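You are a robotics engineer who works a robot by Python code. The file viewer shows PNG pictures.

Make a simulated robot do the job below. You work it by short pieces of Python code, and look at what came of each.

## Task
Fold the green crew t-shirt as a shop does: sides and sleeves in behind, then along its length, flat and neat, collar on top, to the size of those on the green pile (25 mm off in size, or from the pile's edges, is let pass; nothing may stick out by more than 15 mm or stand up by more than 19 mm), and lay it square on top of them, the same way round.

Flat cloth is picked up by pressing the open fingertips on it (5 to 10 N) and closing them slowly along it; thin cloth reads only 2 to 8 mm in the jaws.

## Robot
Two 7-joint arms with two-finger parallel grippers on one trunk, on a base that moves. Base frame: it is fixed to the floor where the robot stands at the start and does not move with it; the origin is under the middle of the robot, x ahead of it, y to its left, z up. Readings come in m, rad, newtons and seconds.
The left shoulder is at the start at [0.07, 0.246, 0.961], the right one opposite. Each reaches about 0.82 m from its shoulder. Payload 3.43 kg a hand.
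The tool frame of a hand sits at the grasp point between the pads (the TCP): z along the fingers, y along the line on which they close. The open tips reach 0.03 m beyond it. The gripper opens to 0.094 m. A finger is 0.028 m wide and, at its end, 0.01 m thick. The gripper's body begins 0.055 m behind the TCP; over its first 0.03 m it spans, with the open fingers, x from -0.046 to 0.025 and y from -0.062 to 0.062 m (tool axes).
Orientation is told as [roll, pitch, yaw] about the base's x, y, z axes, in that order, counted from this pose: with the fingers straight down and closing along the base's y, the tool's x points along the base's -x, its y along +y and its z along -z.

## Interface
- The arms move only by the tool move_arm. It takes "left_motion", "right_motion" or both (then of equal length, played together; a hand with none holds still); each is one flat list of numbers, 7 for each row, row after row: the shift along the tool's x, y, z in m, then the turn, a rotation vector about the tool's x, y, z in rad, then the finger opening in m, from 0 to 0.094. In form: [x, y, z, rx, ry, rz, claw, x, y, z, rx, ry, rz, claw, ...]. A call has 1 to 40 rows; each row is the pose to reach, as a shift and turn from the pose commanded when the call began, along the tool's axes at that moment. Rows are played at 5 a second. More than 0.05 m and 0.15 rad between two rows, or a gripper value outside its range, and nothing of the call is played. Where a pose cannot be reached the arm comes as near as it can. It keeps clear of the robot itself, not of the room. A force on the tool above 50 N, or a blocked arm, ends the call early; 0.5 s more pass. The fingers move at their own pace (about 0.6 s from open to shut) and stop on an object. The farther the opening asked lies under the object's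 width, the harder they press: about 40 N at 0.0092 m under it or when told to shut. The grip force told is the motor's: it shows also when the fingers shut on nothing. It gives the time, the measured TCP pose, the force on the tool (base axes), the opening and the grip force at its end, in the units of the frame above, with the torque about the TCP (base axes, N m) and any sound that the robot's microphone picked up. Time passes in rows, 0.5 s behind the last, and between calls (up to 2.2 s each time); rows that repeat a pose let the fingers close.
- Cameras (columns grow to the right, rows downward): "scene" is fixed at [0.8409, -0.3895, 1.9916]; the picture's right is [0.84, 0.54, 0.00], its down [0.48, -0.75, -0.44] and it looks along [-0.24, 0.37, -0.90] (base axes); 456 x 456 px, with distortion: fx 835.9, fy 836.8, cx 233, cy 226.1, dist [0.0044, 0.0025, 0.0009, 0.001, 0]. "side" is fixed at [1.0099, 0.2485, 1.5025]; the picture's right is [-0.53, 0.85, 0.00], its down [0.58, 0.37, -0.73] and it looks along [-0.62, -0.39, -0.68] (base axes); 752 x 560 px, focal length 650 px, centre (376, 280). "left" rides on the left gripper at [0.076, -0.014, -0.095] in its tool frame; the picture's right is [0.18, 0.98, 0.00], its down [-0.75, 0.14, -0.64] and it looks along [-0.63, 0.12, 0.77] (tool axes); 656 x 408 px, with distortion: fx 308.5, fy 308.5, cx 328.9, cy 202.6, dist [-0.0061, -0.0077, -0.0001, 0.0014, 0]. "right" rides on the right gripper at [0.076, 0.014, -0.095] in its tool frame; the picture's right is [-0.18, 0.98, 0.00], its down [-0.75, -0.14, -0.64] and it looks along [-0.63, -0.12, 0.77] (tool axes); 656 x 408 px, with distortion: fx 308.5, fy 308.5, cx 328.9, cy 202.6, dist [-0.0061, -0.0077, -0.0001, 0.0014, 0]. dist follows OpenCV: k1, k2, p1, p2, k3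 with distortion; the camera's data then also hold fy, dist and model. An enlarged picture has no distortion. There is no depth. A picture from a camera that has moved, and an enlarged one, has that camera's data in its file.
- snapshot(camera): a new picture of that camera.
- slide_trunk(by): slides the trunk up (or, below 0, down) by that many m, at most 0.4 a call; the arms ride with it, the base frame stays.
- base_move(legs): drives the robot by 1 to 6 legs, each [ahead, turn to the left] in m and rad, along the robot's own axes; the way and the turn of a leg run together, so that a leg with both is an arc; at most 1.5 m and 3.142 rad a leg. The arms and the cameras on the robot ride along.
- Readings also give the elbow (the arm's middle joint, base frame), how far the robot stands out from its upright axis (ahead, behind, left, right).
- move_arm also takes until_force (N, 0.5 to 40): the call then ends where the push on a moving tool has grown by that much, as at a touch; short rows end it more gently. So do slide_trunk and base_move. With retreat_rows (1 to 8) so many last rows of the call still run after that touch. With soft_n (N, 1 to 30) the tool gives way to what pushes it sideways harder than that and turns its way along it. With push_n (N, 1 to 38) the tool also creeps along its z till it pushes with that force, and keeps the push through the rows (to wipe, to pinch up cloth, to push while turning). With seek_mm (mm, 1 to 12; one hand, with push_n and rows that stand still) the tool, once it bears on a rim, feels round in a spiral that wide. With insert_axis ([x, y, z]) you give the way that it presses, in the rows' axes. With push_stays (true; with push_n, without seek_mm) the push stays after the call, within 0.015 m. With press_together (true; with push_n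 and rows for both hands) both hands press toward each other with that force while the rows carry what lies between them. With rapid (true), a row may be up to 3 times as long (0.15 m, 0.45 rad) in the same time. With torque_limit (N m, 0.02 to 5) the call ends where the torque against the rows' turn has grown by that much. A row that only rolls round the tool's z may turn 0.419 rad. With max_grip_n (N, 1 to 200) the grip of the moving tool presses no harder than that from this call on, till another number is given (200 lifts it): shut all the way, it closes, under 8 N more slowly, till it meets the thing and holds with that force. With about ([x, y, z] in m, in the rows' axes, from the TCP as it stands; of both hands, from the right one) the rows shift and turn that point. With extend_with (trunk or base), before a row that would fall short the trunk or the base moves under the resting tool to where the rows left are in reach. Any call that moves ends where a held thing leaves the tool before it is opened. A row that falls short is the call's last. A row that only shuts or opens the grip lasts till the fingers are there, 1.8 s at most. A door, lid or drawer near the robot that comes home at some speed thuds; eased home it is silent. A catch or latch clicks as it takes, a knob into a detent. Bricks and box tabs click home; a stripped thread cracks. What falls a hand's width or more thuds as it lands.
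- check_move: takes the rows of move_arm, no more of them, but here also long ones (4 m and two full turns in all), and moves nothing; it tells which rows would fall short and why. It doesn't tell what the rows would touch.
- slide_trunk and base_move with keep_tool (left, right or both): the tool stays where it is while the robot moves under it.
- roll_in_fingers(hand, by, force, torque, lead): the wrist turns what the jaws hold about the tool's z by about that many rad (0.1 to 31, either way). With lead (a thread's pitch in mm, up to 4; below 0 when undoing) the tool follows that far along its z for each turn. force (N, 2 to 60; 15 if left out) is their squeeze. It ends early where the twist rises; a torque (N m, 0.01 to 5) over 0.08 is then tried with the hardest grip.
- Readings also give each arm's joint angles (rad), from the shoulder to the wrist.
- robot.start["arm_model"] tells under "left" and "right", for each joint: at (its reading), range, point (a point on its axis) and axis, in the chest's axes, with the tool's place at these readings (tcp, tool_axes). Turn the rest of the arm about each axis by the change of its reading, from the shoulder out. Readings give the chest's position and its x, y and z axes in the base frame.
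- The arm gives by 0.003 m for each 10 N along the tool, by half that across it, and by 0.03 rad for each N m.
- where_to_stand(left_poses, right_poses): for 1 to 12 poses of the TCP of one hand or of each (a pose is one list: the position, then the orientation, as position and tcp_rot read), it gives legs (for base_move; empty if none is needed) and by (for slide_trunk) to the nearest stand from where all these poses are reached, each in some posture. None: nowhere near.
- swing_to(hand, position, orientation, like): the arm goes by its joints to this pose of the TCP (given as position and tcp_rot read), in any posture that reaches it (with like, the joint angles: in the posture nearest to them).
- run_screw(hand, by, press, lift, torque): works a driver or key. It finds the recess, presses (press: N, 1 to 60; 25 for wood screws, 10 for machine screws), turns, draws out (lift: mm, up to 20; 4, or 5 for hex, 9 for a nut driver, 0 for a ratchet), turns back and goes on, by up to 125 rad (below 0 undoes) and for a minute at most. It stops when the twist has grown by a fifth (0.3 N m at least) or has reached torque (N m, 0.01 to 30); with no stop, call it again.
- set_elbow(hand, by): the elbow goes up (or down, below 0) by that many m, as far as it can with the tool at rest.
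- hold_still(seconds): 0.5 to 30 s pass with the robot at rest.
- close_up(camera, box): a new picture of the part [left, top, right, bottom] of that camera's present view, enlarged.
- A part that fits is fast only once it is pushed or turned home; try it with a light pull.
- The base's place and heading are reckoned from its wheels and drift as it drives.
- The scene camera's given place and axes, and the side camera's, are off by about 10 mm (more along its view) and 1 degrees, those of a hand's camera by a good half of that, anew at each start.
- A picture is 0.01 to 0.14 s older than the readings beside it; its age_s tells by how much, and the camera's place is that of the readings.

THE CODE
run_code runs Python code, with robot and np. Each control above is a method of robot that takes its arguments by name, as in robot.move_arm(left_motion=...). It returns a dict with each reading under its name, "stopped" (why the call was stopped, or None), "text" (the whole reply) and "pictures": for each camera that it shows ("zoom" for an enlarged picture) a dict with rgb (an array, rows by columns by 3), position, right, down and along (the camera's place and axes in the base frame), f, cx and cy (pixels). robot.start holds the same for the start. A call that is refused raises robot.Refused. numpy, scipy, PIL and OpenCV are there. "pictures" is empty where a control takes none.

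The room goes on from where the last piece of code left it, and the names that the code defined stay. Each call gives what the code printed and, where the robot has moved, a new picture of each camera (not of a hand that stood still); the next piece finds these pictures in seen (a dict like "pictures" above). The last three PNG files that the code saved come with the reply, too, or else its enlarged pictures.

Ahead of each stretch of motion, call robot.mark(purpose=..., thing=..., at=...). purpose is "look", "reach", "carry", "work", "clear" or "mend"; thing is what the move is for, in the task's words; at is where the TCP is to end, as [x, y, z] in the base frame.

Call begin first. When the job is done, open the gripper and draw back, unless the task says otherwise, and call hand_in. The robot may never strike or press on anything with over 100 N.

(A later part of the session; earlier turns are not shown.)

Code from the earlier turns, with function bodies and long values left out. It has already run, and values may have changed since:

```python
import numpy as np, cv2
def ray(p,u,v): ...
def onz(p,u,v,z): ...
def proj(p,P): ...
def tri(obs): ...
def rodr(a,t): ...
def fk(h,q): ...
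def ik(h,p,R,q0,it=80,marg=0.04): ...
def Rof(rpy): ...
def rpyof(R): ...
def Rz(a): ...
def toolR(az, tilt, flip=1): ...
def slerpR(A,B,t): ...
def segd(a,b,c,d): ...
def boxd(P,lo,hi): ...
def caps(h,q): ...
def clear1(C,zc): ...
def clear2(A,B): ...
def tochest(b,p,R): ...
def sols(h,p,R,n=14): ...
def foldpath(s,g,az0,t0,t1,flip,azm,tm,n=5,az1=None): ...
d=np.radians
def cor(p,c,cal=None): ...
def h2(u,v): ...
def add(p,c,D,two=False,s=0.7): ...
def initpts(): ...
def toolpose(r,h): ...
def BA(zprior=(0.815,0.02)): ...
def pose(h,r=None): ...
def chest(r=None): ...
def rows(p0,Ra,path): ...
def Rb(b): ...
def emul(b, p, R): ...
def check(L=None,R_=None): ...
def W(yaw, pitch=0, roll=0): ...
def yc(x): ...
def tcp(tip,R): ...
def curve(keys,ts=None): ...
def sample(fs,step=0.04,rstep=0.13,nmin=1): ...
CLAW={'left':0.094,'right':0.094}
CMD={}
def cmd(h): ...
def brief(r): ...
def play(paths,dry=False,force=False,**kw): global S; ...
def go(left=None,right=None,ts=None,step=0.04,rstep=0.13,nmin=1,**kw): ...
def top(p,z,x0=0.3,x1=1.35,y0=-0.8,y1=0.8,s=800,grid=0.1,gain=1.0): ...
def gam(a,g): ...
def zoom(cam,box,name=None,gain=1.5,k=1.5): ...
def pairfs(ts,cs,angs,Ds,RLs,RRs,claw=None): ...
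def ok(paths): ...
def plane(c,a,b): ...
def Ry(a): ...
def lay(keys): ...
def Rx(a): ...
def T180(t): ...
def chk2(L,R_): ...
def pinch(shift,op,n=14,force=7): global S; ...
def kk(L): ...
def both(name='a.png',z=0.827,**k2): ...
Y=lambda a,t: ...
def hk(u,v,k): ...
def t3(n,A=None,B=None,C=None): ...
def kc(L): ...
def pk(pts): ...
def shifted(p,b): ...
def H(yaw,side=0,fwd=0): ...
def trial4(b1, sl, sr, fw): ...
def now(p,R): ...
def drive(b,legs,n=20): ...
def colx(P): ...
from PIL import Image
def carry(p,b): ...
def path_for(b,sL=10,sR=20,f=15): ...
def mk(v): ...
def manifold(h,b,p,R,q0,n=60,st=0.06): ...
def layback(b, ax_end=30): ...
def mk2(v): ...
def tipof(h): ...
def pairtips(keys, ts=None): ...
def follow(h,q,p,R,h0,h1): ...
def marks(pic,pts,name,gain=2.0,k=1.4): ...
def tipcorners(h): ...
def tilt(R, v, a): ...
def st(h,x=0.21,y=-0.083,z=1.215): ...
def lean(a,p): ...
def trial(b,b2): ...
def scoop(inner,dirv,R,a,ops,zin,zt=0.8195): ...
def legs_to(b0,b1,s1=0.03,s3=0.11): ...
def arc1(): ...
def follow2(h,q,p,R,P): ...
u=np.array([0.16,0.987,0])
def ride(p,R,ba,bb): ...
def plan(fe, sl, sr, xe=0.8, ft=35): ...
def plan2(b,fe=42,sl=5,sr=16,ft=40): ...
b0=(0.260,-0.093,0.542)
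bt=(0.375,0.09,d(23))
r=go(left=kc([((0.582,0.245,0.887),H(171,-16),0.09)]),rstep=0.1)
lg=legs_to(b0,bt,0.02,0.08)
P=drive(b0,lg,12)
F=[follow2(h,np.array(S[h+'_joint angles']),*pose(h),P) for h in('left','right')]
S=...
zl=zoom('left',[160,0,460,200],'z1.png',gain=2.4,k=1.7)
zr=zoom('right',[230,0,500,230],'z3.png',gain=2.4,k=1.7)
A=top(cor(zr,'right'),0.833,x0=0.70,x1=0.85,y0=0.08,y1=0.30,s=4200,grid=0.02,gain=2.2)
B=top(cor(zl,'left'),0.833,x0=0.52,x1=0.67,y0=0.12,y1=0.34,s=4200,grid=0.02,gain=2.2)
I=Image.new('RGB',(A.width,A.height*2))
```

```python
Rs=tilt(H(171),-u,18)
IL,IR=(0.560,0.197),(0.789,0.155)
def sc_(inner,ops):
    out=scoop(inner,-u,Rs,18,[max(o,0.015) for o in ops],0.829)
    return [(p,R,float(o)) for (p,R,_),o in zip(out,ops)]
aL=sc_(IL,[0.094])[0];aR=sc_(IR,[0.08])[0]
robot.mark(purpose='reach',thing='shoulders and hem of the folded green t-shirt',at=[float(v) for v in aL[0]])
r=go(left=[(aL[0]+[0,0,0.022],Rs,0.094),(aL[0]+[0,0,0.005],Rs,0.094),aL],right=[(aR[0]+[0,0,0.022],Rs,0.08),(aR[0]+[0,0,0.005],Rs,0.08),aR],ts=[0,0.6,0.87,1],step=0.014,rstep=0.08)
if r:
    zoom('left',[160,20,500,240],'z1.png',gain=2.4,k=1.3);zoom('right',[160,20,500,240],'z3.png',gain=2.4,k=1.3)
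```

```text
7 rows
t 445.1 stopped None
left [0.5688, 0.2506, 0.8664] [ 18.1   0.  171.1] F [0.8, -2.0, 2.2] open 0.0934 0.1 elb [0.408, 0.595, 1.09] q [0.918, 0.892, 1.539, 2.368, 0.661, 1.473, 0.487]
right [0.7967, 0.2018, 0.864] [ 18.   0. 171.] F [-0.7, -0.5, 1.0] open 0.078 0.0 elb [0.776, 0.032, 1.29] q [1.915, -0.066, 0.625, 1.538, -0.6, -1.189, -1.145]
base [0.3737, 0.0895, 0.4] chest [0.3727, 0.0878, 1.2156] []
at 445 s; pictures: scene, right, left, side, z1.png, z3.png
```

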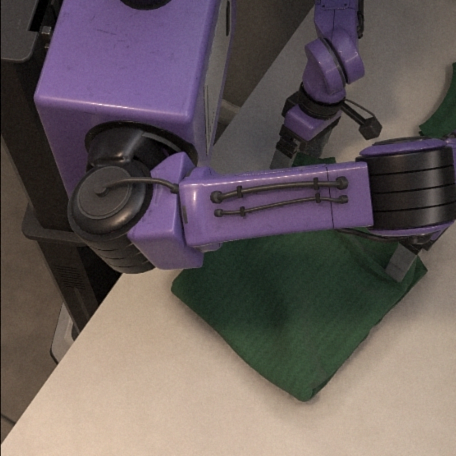

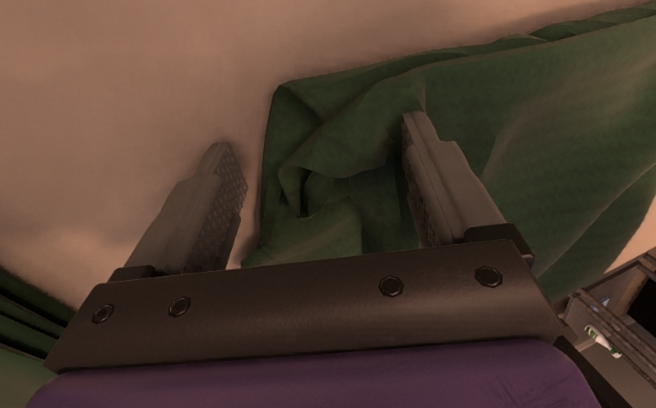

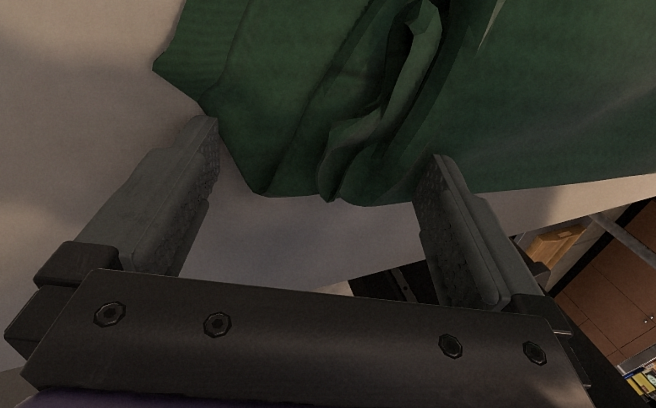

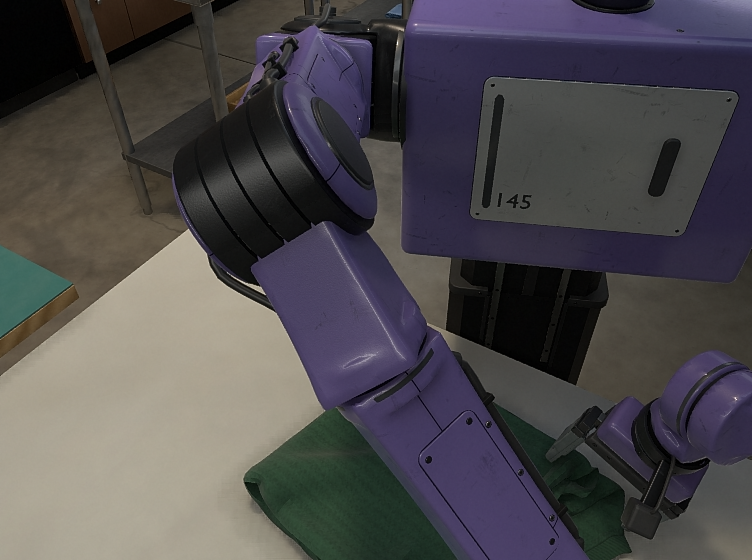

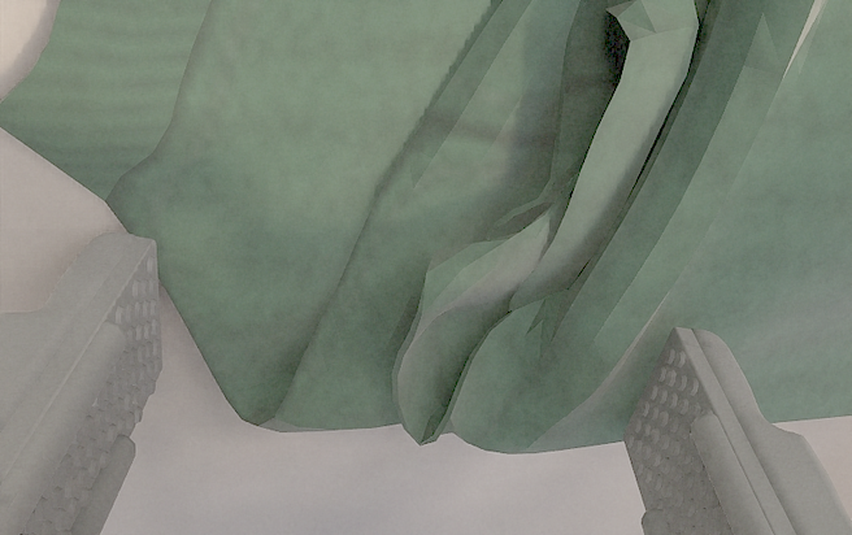

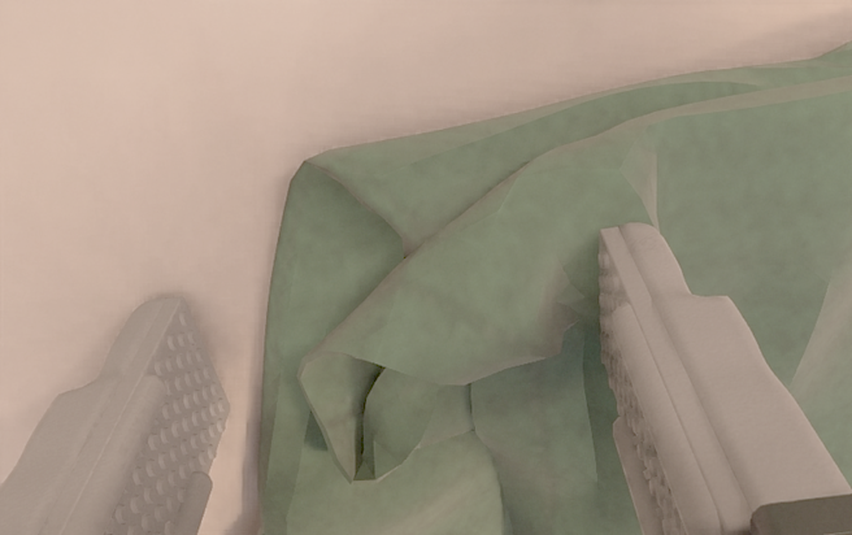

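```python
def sc_(inner,ops):
    out=scoop(inner,-u,Rs,18,[max(o,0.014) for o in ops],0.829,zt=0.8185)
    return [(p,R,float(o)) for (p,R,_),o in zip(out,ops)]
oL=[0.094,0.085,0.075,0.065,0.055,0.045,0.036,0.027,0.018,0,0];oR=[0.08,0.073,0.065,0.057,0.049,0.041,0.033,0.025,0.018,0,0]
pL,pR=sc_(IL,oL),sc_(IR,oR)
robot.mark(purpose='work',thing='shoulders and hem of the folded green t-shirt',at=[float(v) for v in pL[-1][0]])
r=play({'left':pL,'right':pR},max_grip_n=40)
zoom('left',[160,20,500,240],'z1.png',gain=2.4,k=1.3);zoom('right',[160,20,500,240],'z3.png',gain=2.4,k=1.3)
```

```text
11 rows
t 447.9 stopped None
left [0.562, 0.2125, 0.8591] [ 18.1   0.3 170.9] F [1.3, 1.1, 9.7] open 0.0096 40.2 elb [0.434, 0.576, 1.071] q [0.897, 0.763, 1.492, 2.347, 0.565, 1.497, 0.592]
right [0.7902, 0.1717, 0.8598] [ 18.1   0.3 171. ] F [0.0, 0.4, 10.7] open 0.0093 40.3 elb [0.78, 0.019, 1.3] q [1.953, -0.024, 0.586, 1.655, -0.661, -1.107, -1.136]
base [0.3737, 0.0895, 0.4] chest [0.3712, 0.0876, 1.2156] []
at 448 s; pictures: scene, right, left, side, z1.png, z3.png
```

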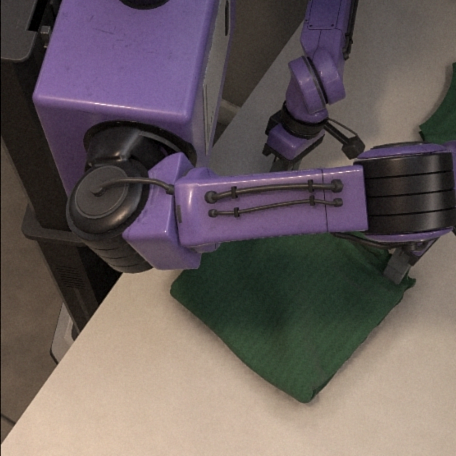

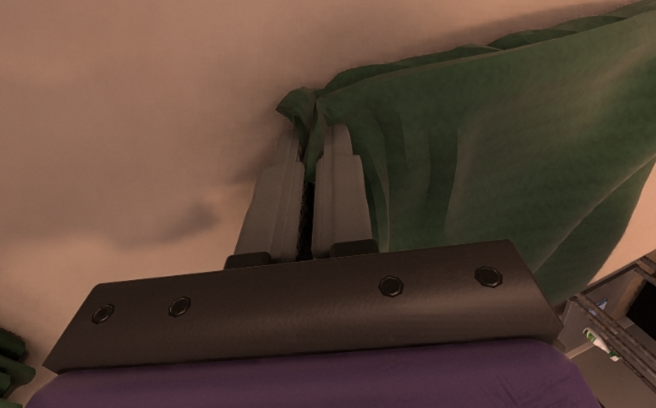

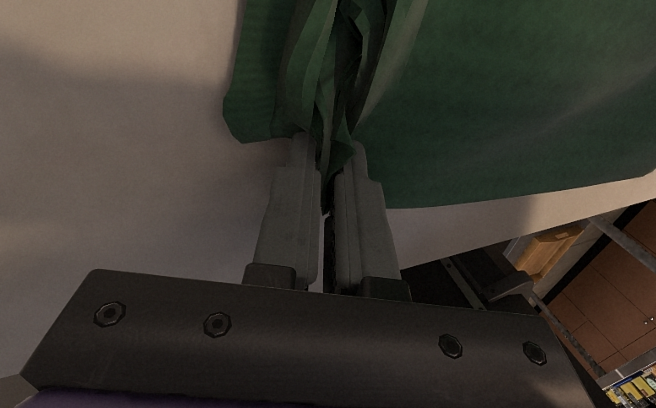

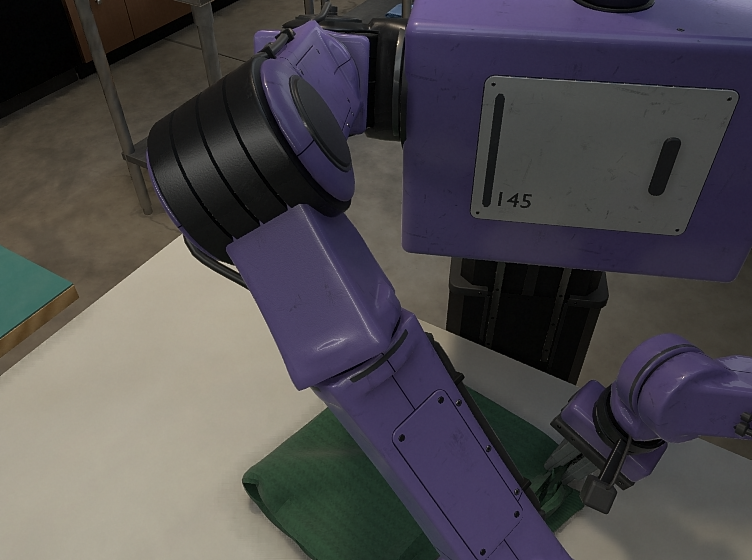

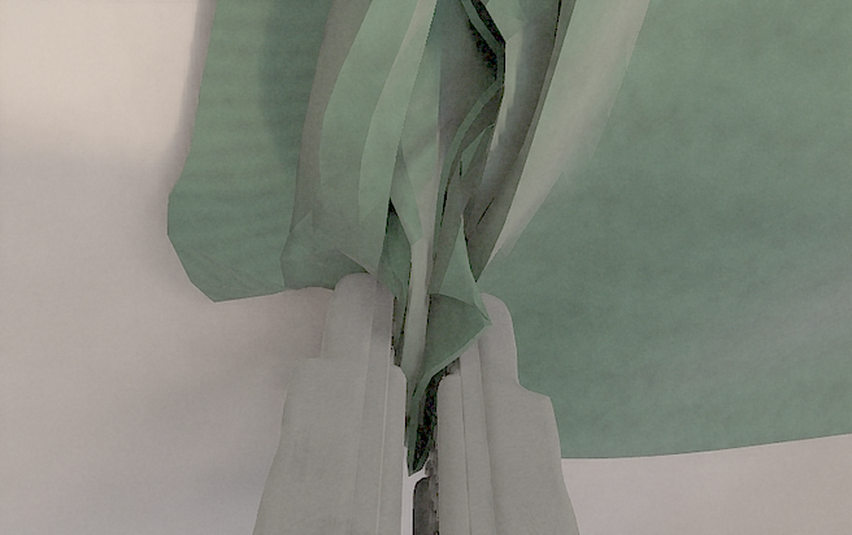

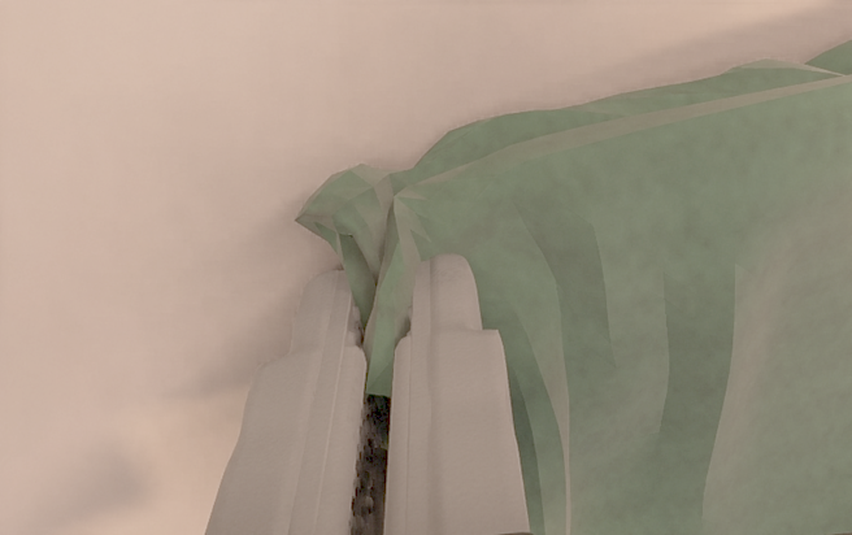

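```python
CLAW['left']=0;CLAW['right']=0
tl,tr=tipof('left')[0],tipof('right')[0];D=float(np.hypot(*(tl-tr)[:2]));print(tl,tr,D)
K1=[((0.682,0.186,0.87),170,D,tilt(H(171),-u,17),tilt(H(171),-u,16),0),
    ((0.70,0.195,1.0),168,D,H(168,-12,-5),H(168,-8,0),0),
    ((0.765,0.255,1.14),154,D,H(154,-6,3),H(154,2,8),0)]
K2=[((0.90,0.43,1.16),114,D,H(114,3,20),H(114,12,24),0),
    ((1.035,0.4925,1.15),90,D,H(90,5,36),H(90,16,36),0),
    ((1.05,0.4925,1.10),90,D,H(90,5,38),H(90,16,38),0),
    ((0.93,0.4925,0.99),90,D,H(90,5,41),H(90,16,41),0),
    ((0.805,0.4925,0.885),90,D,H(90,5,44),H(90,17,44),0)]
print(ok(sample(pairtips(K1+K2),0.045,0.14)))
robot.mark(purpose='carry',thing='folded green t-shirt',at=[0.66,0.31,1.17])
pa=sample(pairtips(K1,[0,0.14,0.55,1]),0.028,0.09)
if ok(sample(pairtips(K1+K2),0.045,0.14))[0]:
    r=play(pa)
```

```text
[0.56106518 0.20357085 0.82683688] [0.79006518 0.16157085 0.82683688] 0.23281967270830012
(False, 'left hand would fall short: row 20, 21 (row 20: the arm is stretched; short by 0.006 m and 0.035 rad; another posture of the arm reaches the last pose; with extend_with the robot looks for a place from which the rows are in reach)')
at 448 s; pictures: scene, side
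```

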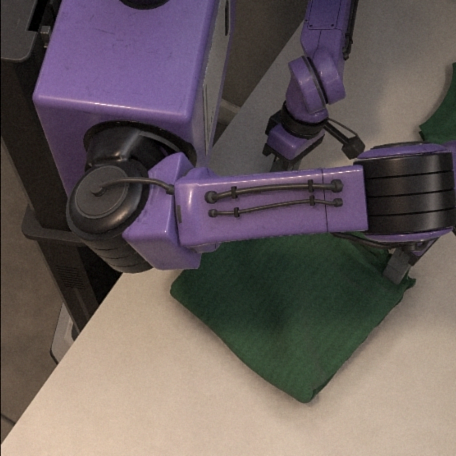

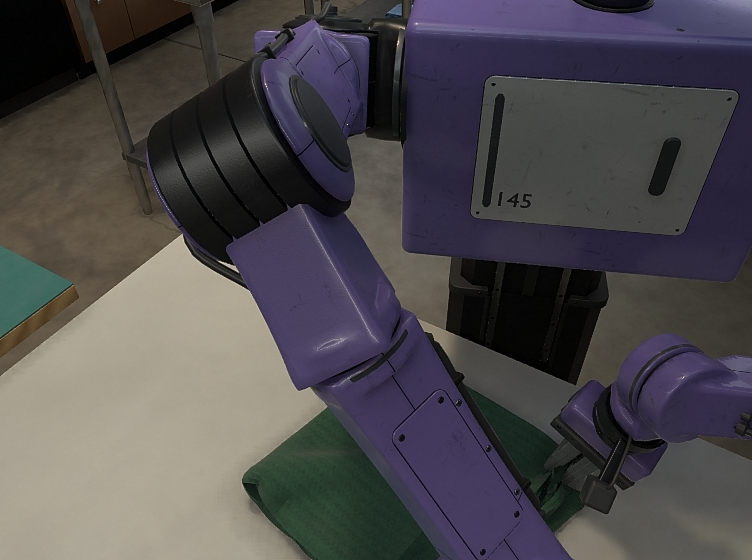

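```python
K2=[((0.90,0.43,1.16),114,D,H(114,3,24),H(114,12,25),0),
    ((1.045,0.4925,1.15),90,D,H(90,8,45),H(90,16,42),0),
    ((1.06,0.4925,1.10),90,D,H(90,8,46),H(90,16,42),0),
    ((0.93,0.4925,0.99),90,D,H(90,6,45),H(90,16,43),0),
    ((0.805,0.4925,0.885),90,D,H(90,5,44),H(90,17,44),0)]
o_=ok(sample(pairtips(K1+K2),0.045,0.14));print(o_)
if o_[0]:
    r=play(pa)
    zoom('side',[300,150,752,560],'c.png',2.0,1.3)
```

```text
(True, 'every row is in reach')
14 rows
t 451.5 stopped None
left [0.6585, 0.3098, 1.1696] [  4.2   5.4 154.5] F [0.3, -1.9, -1.4] open 0.0087 38.0 elb [0.476, 0.597, 1.249] q [1.674, 0.768, 1.937, 2.194, 1.131, 2.189, -0.131]
right [0.8653, 0.2034, 1.1696] [ -5.1   6.5 153.8] F [0.4, -0.7, -0.7] open 0.0087 37.4 elb [0.714, -0.103, 1.443] q [2.578, 0.288, 0.766, 1.705, -0.354, -1.381, -1.018]
base [0.3737, 0.0895, 0.4] chest [0.373, 0.0877, 1.215] []
at 452 s; pictures: scene, right, left, side, c.png
```

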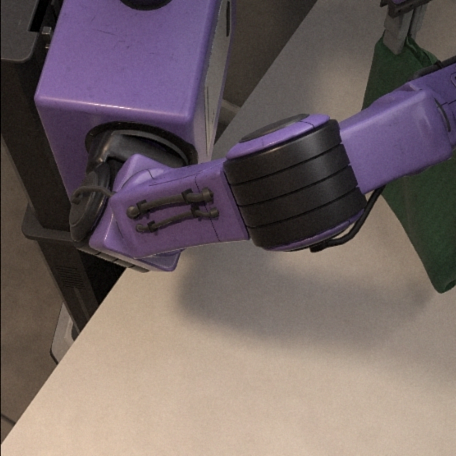

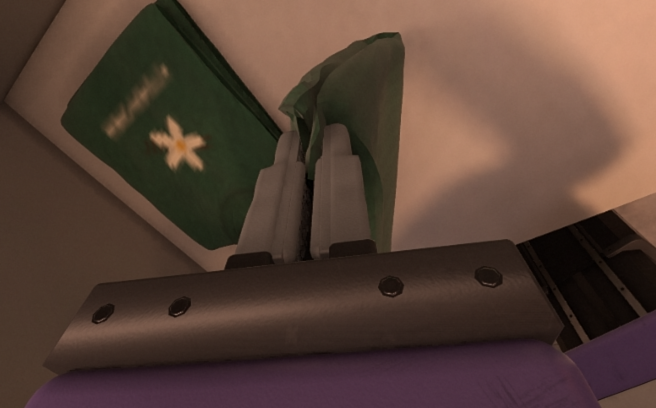

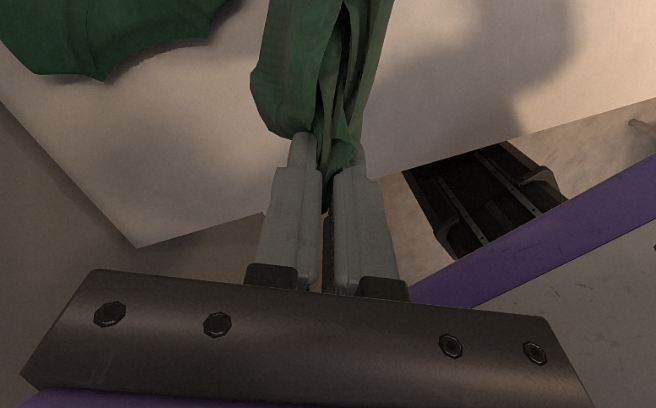

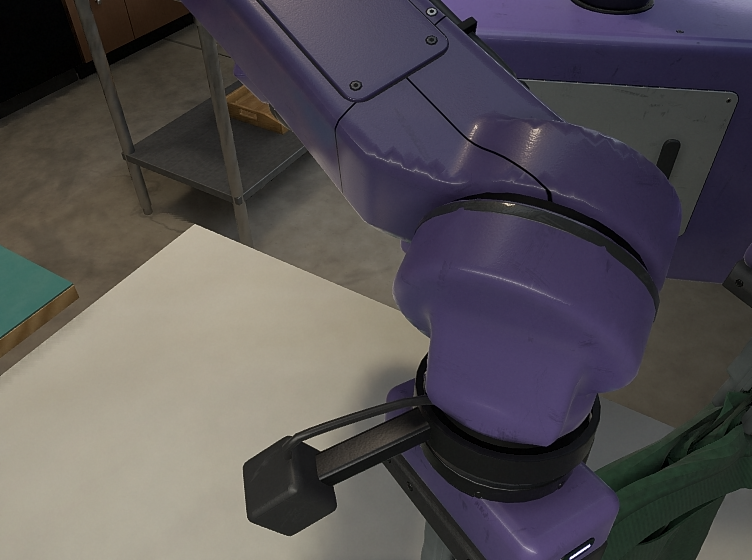

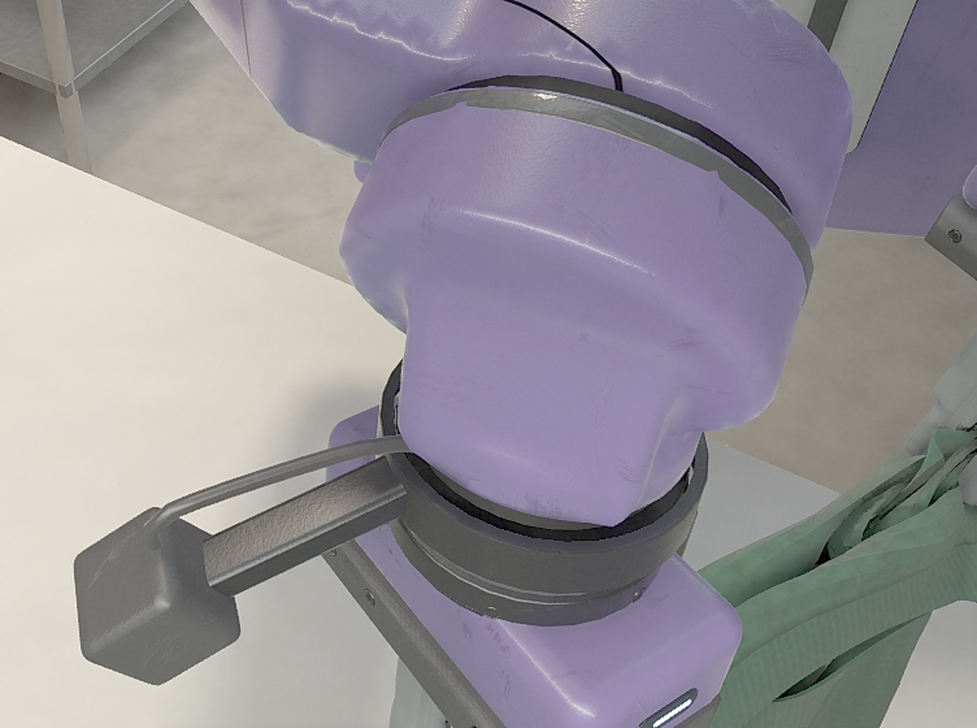

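```python
PB=dict(seen);cr=cor(PB['right'],'right');cl=cor(PB['left'],'left');cs=cor(PB['scene'],'scene')
print('bottom corner',tri([(cr,398,34),(cs,446,291)]))
zr=zoom('right',[40,0,300,260],'z3.png',gain=2.2,k=2)
A=top(cor(zr,'right'),0.853,x0=0.66,x1=1.12,y0=0.30,y1=0.70,s=2000,grid=0.02,gain=2.0)
B=top(cl,0.853,x0=0.66,x1=1.12,y0=0.30,y1=0.70,s=2000,grid=0.02,gain=2.0)
I=Image.new('RGB',(A.width*2,A.height));I.paste(A,(0,0));I.paste(B,(A.width,0));I.save('a.png')
zoom('right',[260,0,440,180],'z1.png',gain=2.2,k=2)
```

```text
bottom corner (array([0.86488431, 0.14286759, 0.89916611]), [0.0022, 0.0022])
at 453 s; pictures: z3.png, a.png, z1.png
```

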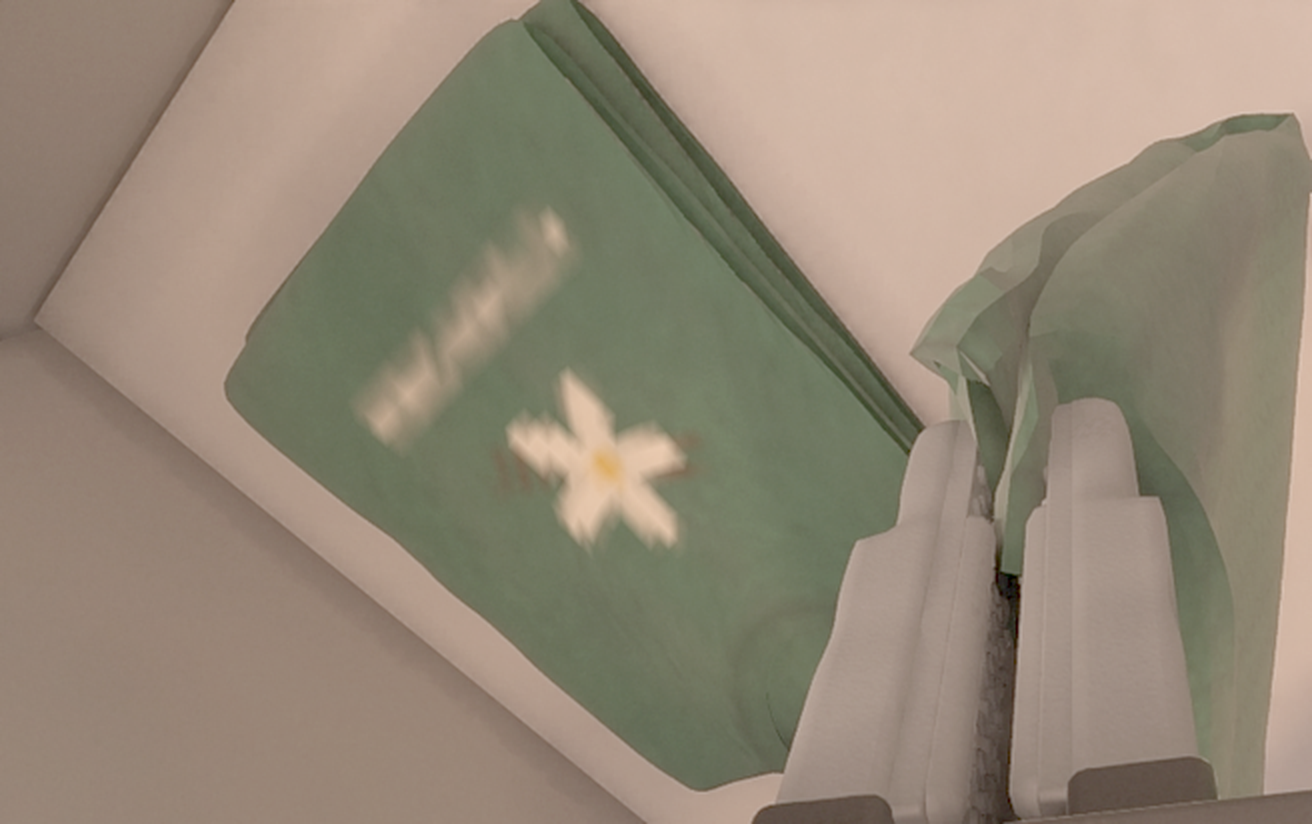

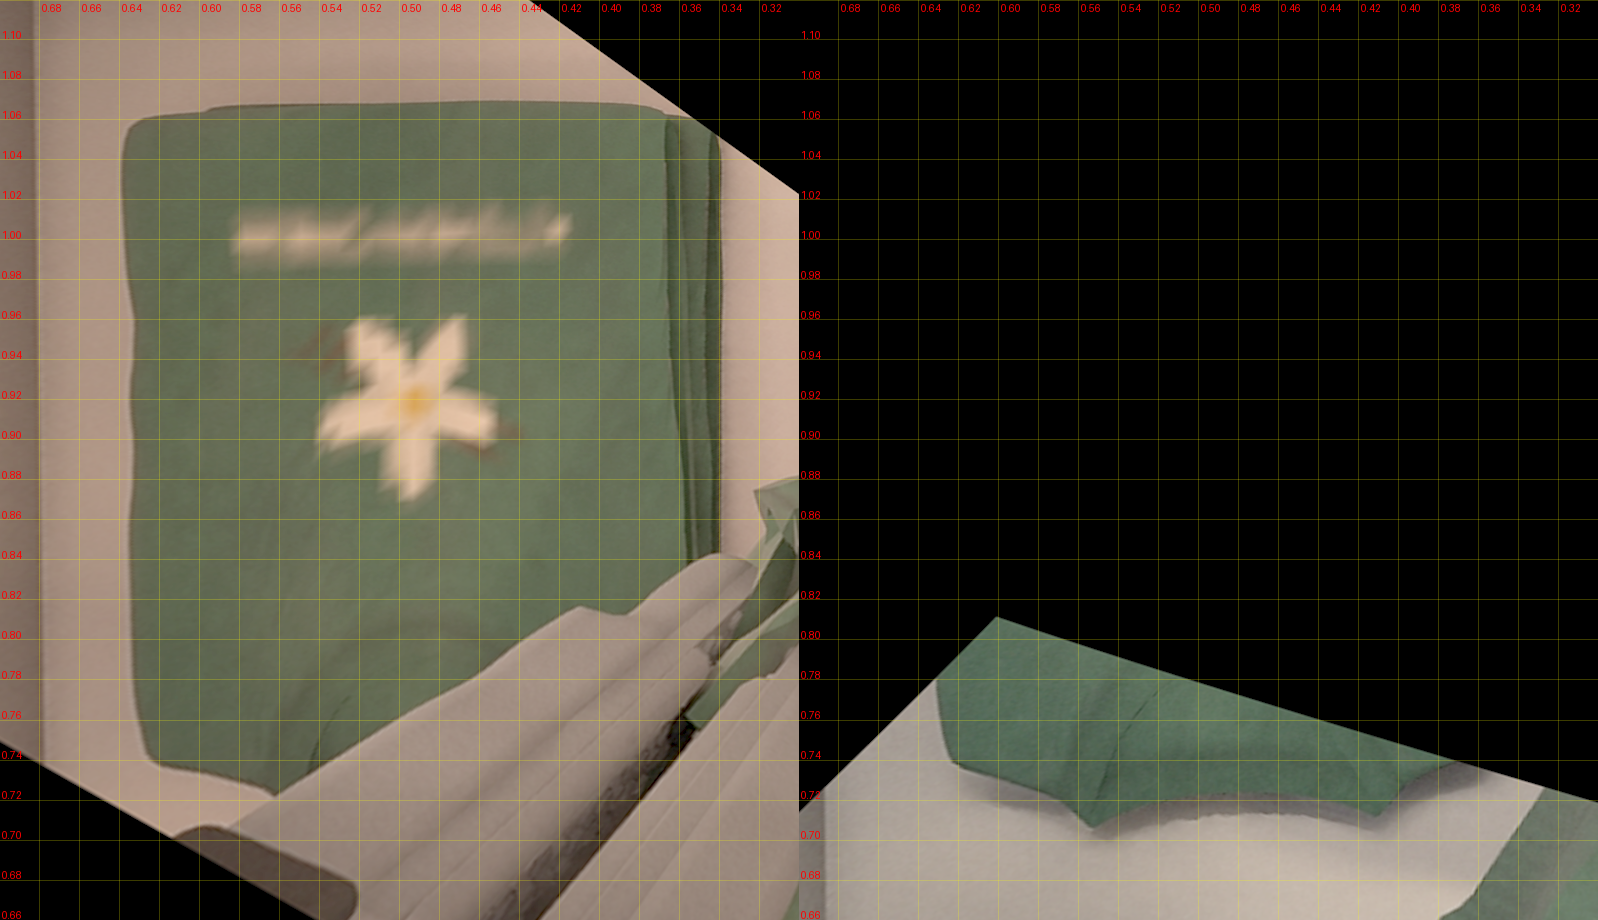

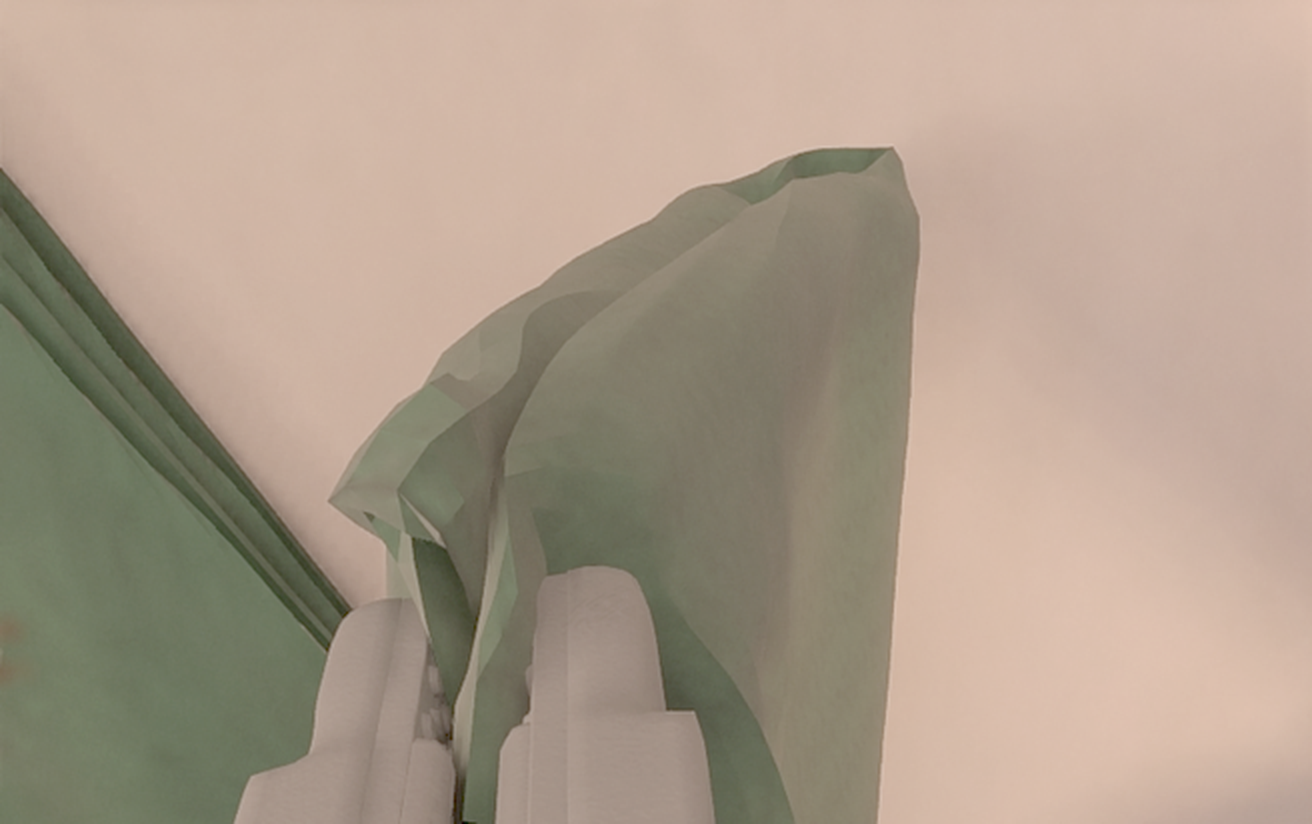

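```python
YC=0.494
K=[((0.90,0.43,1.16),114,D,H(114,3,24),H(114,12,25),0),((1.05,YC,1.145),90,D,H(90,8,46),H(90,16,43),0)]
robot.mark(purpose='carry',thing='folded green t-shirt',at=[float(v) for v in tcp((1.05,YC+D/2,1.145),H(90,8,46))])
r=play(sample(pairtips(K),0.03,0.09))
if r:
    zoom('right',[250,0,656,300],'z1.png',gain=2.2,k=1.8);zoom('left',[250,0,656,300],'z2.png',gain=2.2,k=1.8)
```

```text
19 rows
t 458.2 stopped None
left [1.0288, 0.6078, 1.1653] [-45.9  -7.9  90. ] F [-0.5, -1.1, -1.4] open 0.0084 37.0 elb [0.569, 0.52, 1.236] q [1.613, 0.358, 1.836, 0.654, 1.056, 1.127, -2.056]
right [1.0292, 0.3716, 1.1659] [-43.  -16.1  90. ] F [1.8, -0.5, -2.1] open 0.0084 36.4 elb [0.708, 0.066, 1.368] q [2.253, -0.286, 0.459, 0.96, -0.681, -0.871, 0.14]
base [0.3737, 0.0895, 0.4] chest [0.3732, 0.0879, 1.216] []
at 459 s; pictures: scene, right, left, side, z1.png, z2.png
```

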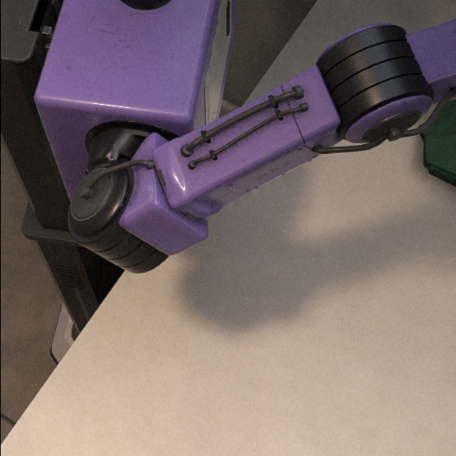

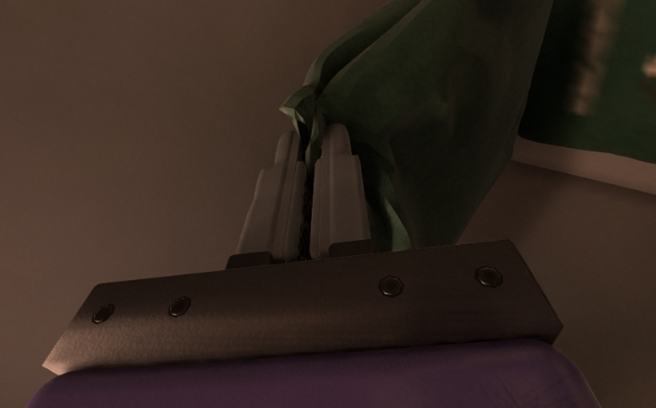

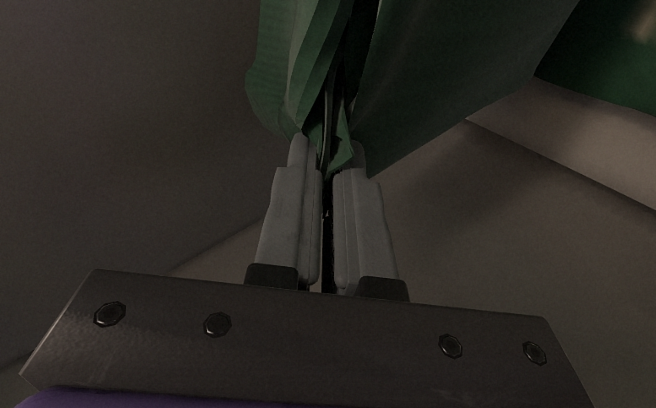

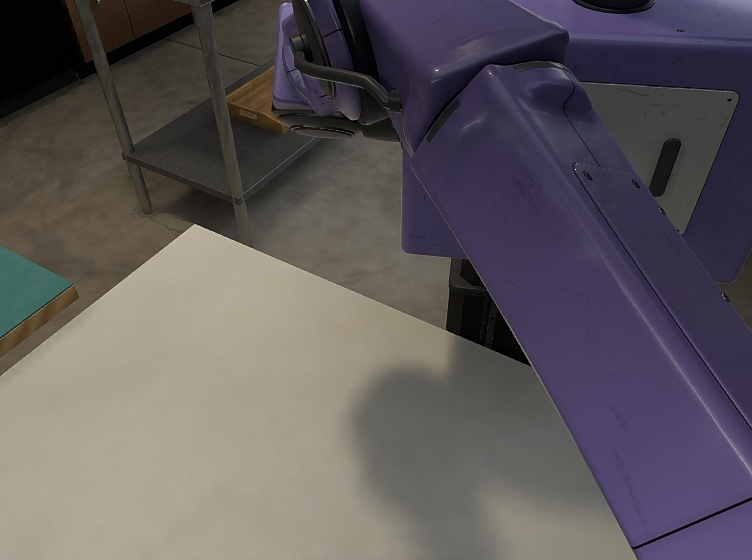

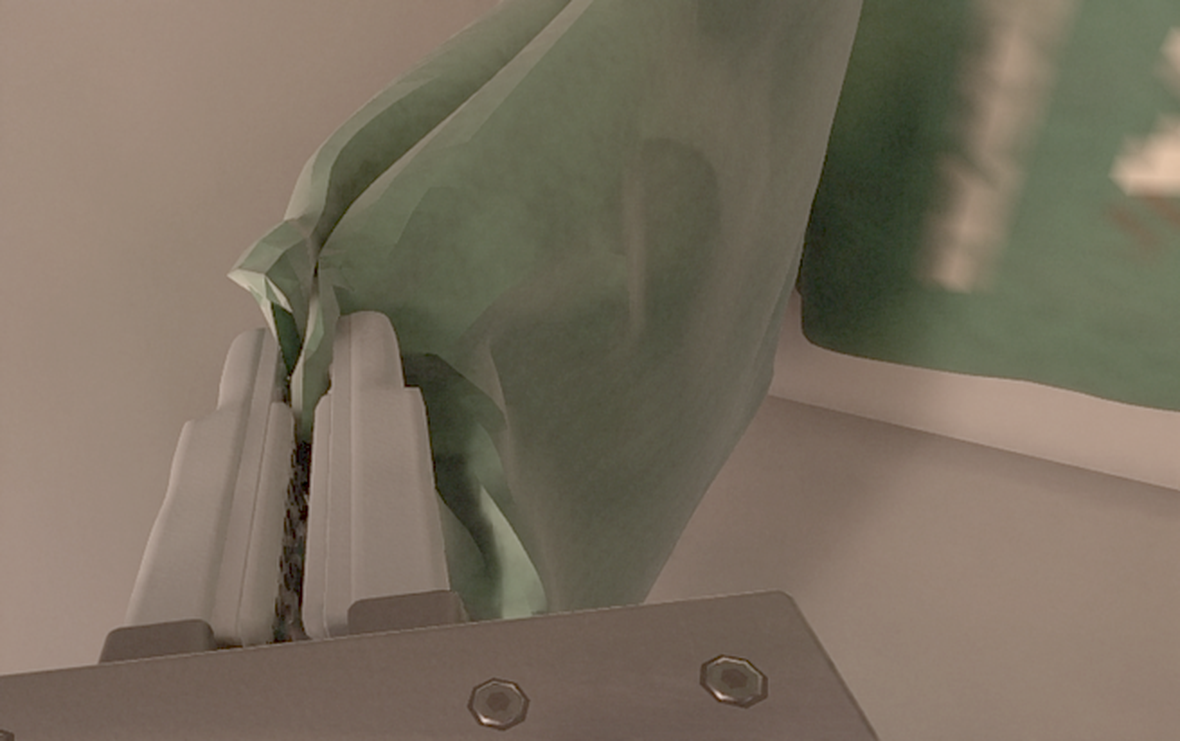

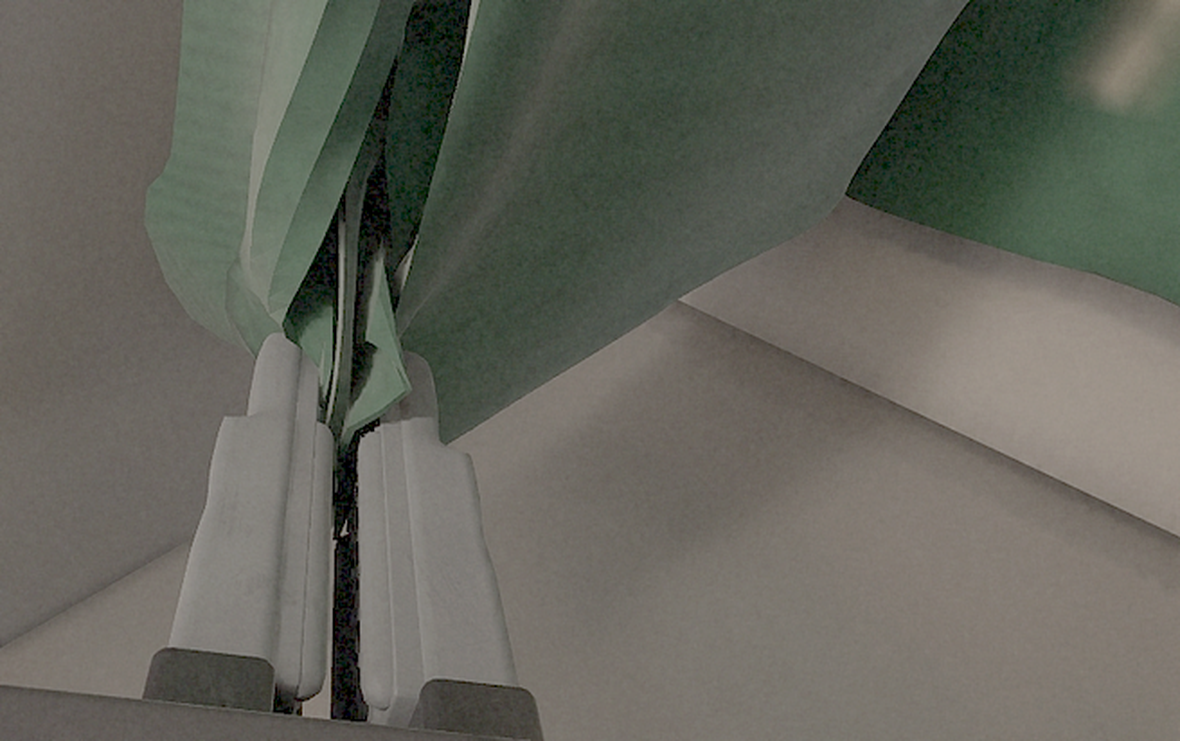

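```python
zr=cor(zoom('right',[250,0,656,300]),'right');zl=cor(zoom('left',[250,0,656,300]),'left')
print('left bottom corner',tri([(zl,*hk(812,230,1.8)),(zr,*hk(772,378,1.8))]))
for z in(0.88,0.90,0.92):
    print(z,'L',[np.round(onz(zl,*hk(*p,1.8),z)[:2],3) for p in[(812,230),(845,195),(900,95),(968,2)]],'R',[np.round(onz(zr,*hk(*p,1.8),z)[:2],3) for p in[(772,378),(797,280),(825,160),(862,2)]])
print('pile corner L',onz(zl,*hk(848,196,1.8),0.85),onz(zl,*hk(1170,300,1.8),0.85),'R',onz(zr,*hk(803,335,1.8),0.85))
print('text end',onz(zl,*hk(1108,100,1.8),0.856),onz(zr,*hk(948,285,1.8),0.856),tri([(zl,*hk(1108,102,1.8)),(zr,*hk(948,287,1.8))]))
```

```text
left bottom corner (array([1.05436826, 0.64390586, 0.87297711]), [0.0057, 0.0057])
0.88 L [array([1.047, 0.642]), array([1.042, 0.626]), array([1.042, 0.59 ]), array([1.038, 0.561])] R [array([1.058, 0.636]), array([1.05 , 0.564]), array([1.045, 0.499]), array([1.039, 0.437])]
0.9 L [array([1.043, 0.635]), array([1.038, 0.62 ]), array([1.038, 0.586]), array([1.034, 0.559])] R [array([1.051, 0.614]), array([1.044, 0.547]), array([1.039, 0.486]), array([1.034, 0.427])]
0.92 L [array([1.038, 0.627]), array([1.034, 0.613]), array([1.034, 0.582]), array([1.03 , 0.556])] R [array([1.044, 0.592]), array([1.038, 0.529]), array([1.033, 0.472]), array([1.028, 0.417])]
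pile corner L [1.04743752 0.63530644 0.85      ] [0.93714534 0.63189854 0.85      ] R [1.05376176 0.62948899 0.85      ]
text end [0.98954145 0.58097126 0.856     ] [0.99370982 0.57612512 0.856     ] (array([0.99182999, 0.5821509 , 0.85060829]), [0.0024, 0.0024])
at 459 s; pictures: 663_zoom.png, 664_zoom.png
```

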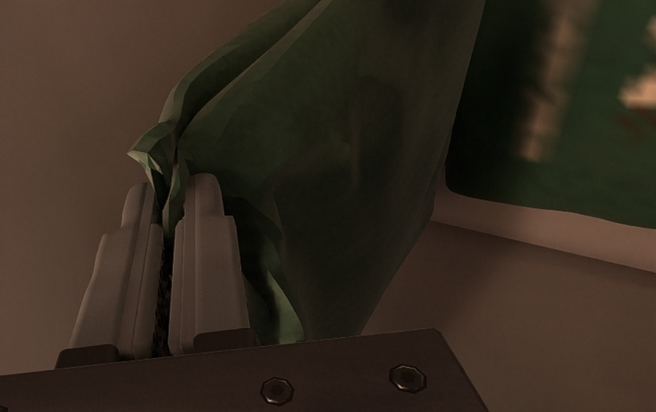

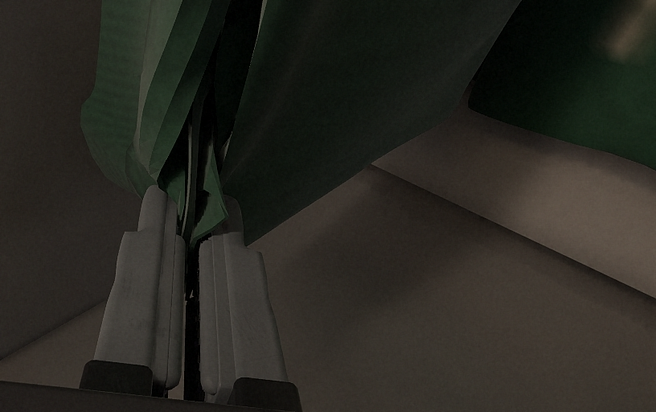

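```python
YC=0.488
K=[((1.046,YC,1.118),90,D,H(90,8,46),H(90,16,43),0),((1.008,YC,1.075),90,D,H(90,7,45),H(90,16,43),0),((0.925,YC,0.995),90,D,H(90,6,45),H(90,16,43),0),((0.862,YC,0.935),90,D,H(90,5,45),H(90,16,44),0)]
robot.mark(purpose='carry',thing='folded green t-shirt onto the green pile',at=[float(v) for v in tcp((0.862,YC+D/2,0.935),H(90,5,45))])
r=play(sample(pairtips(K,[0,0.1,0.3,0.7,1]),0.018,0.09))
if r:
    zoom('right',[0,0,656,408],'z1.png',gain=2.2,k=1.8);zoom('left',[0,0,656,408],'z2.png',gain=2.2,k=1.8)
```

```text
18 rows
t 463.1 stopped None
left [0.8411, 0.6023, 0.9563] [-44.9  -4.8  90. ] F [0.4, -1.1, -0.9] open 0.0084 37.3 elb [0.378, 0.623, 1.152] q [1.117, 1.094, 1.787, 1.688, 0.833, 0.771, -1.449]
right [0.8408, 0.3654, 0.9561] [-43.7 -16.2  90.2] F [2.4, 0.4, -0.8] open 0.0084 36.1 elb [0.745, 0.069, 1.301] q [1.955, -0.215, 0.84, 1.548, -1.662, -1.243, 1.295]
base [0.3737, 0.0895, 0.4] chest [0.373, 0.0878, 1.2154] []
at 463 s; pictures: scene, right, left, side, z1.png, z2.png
```

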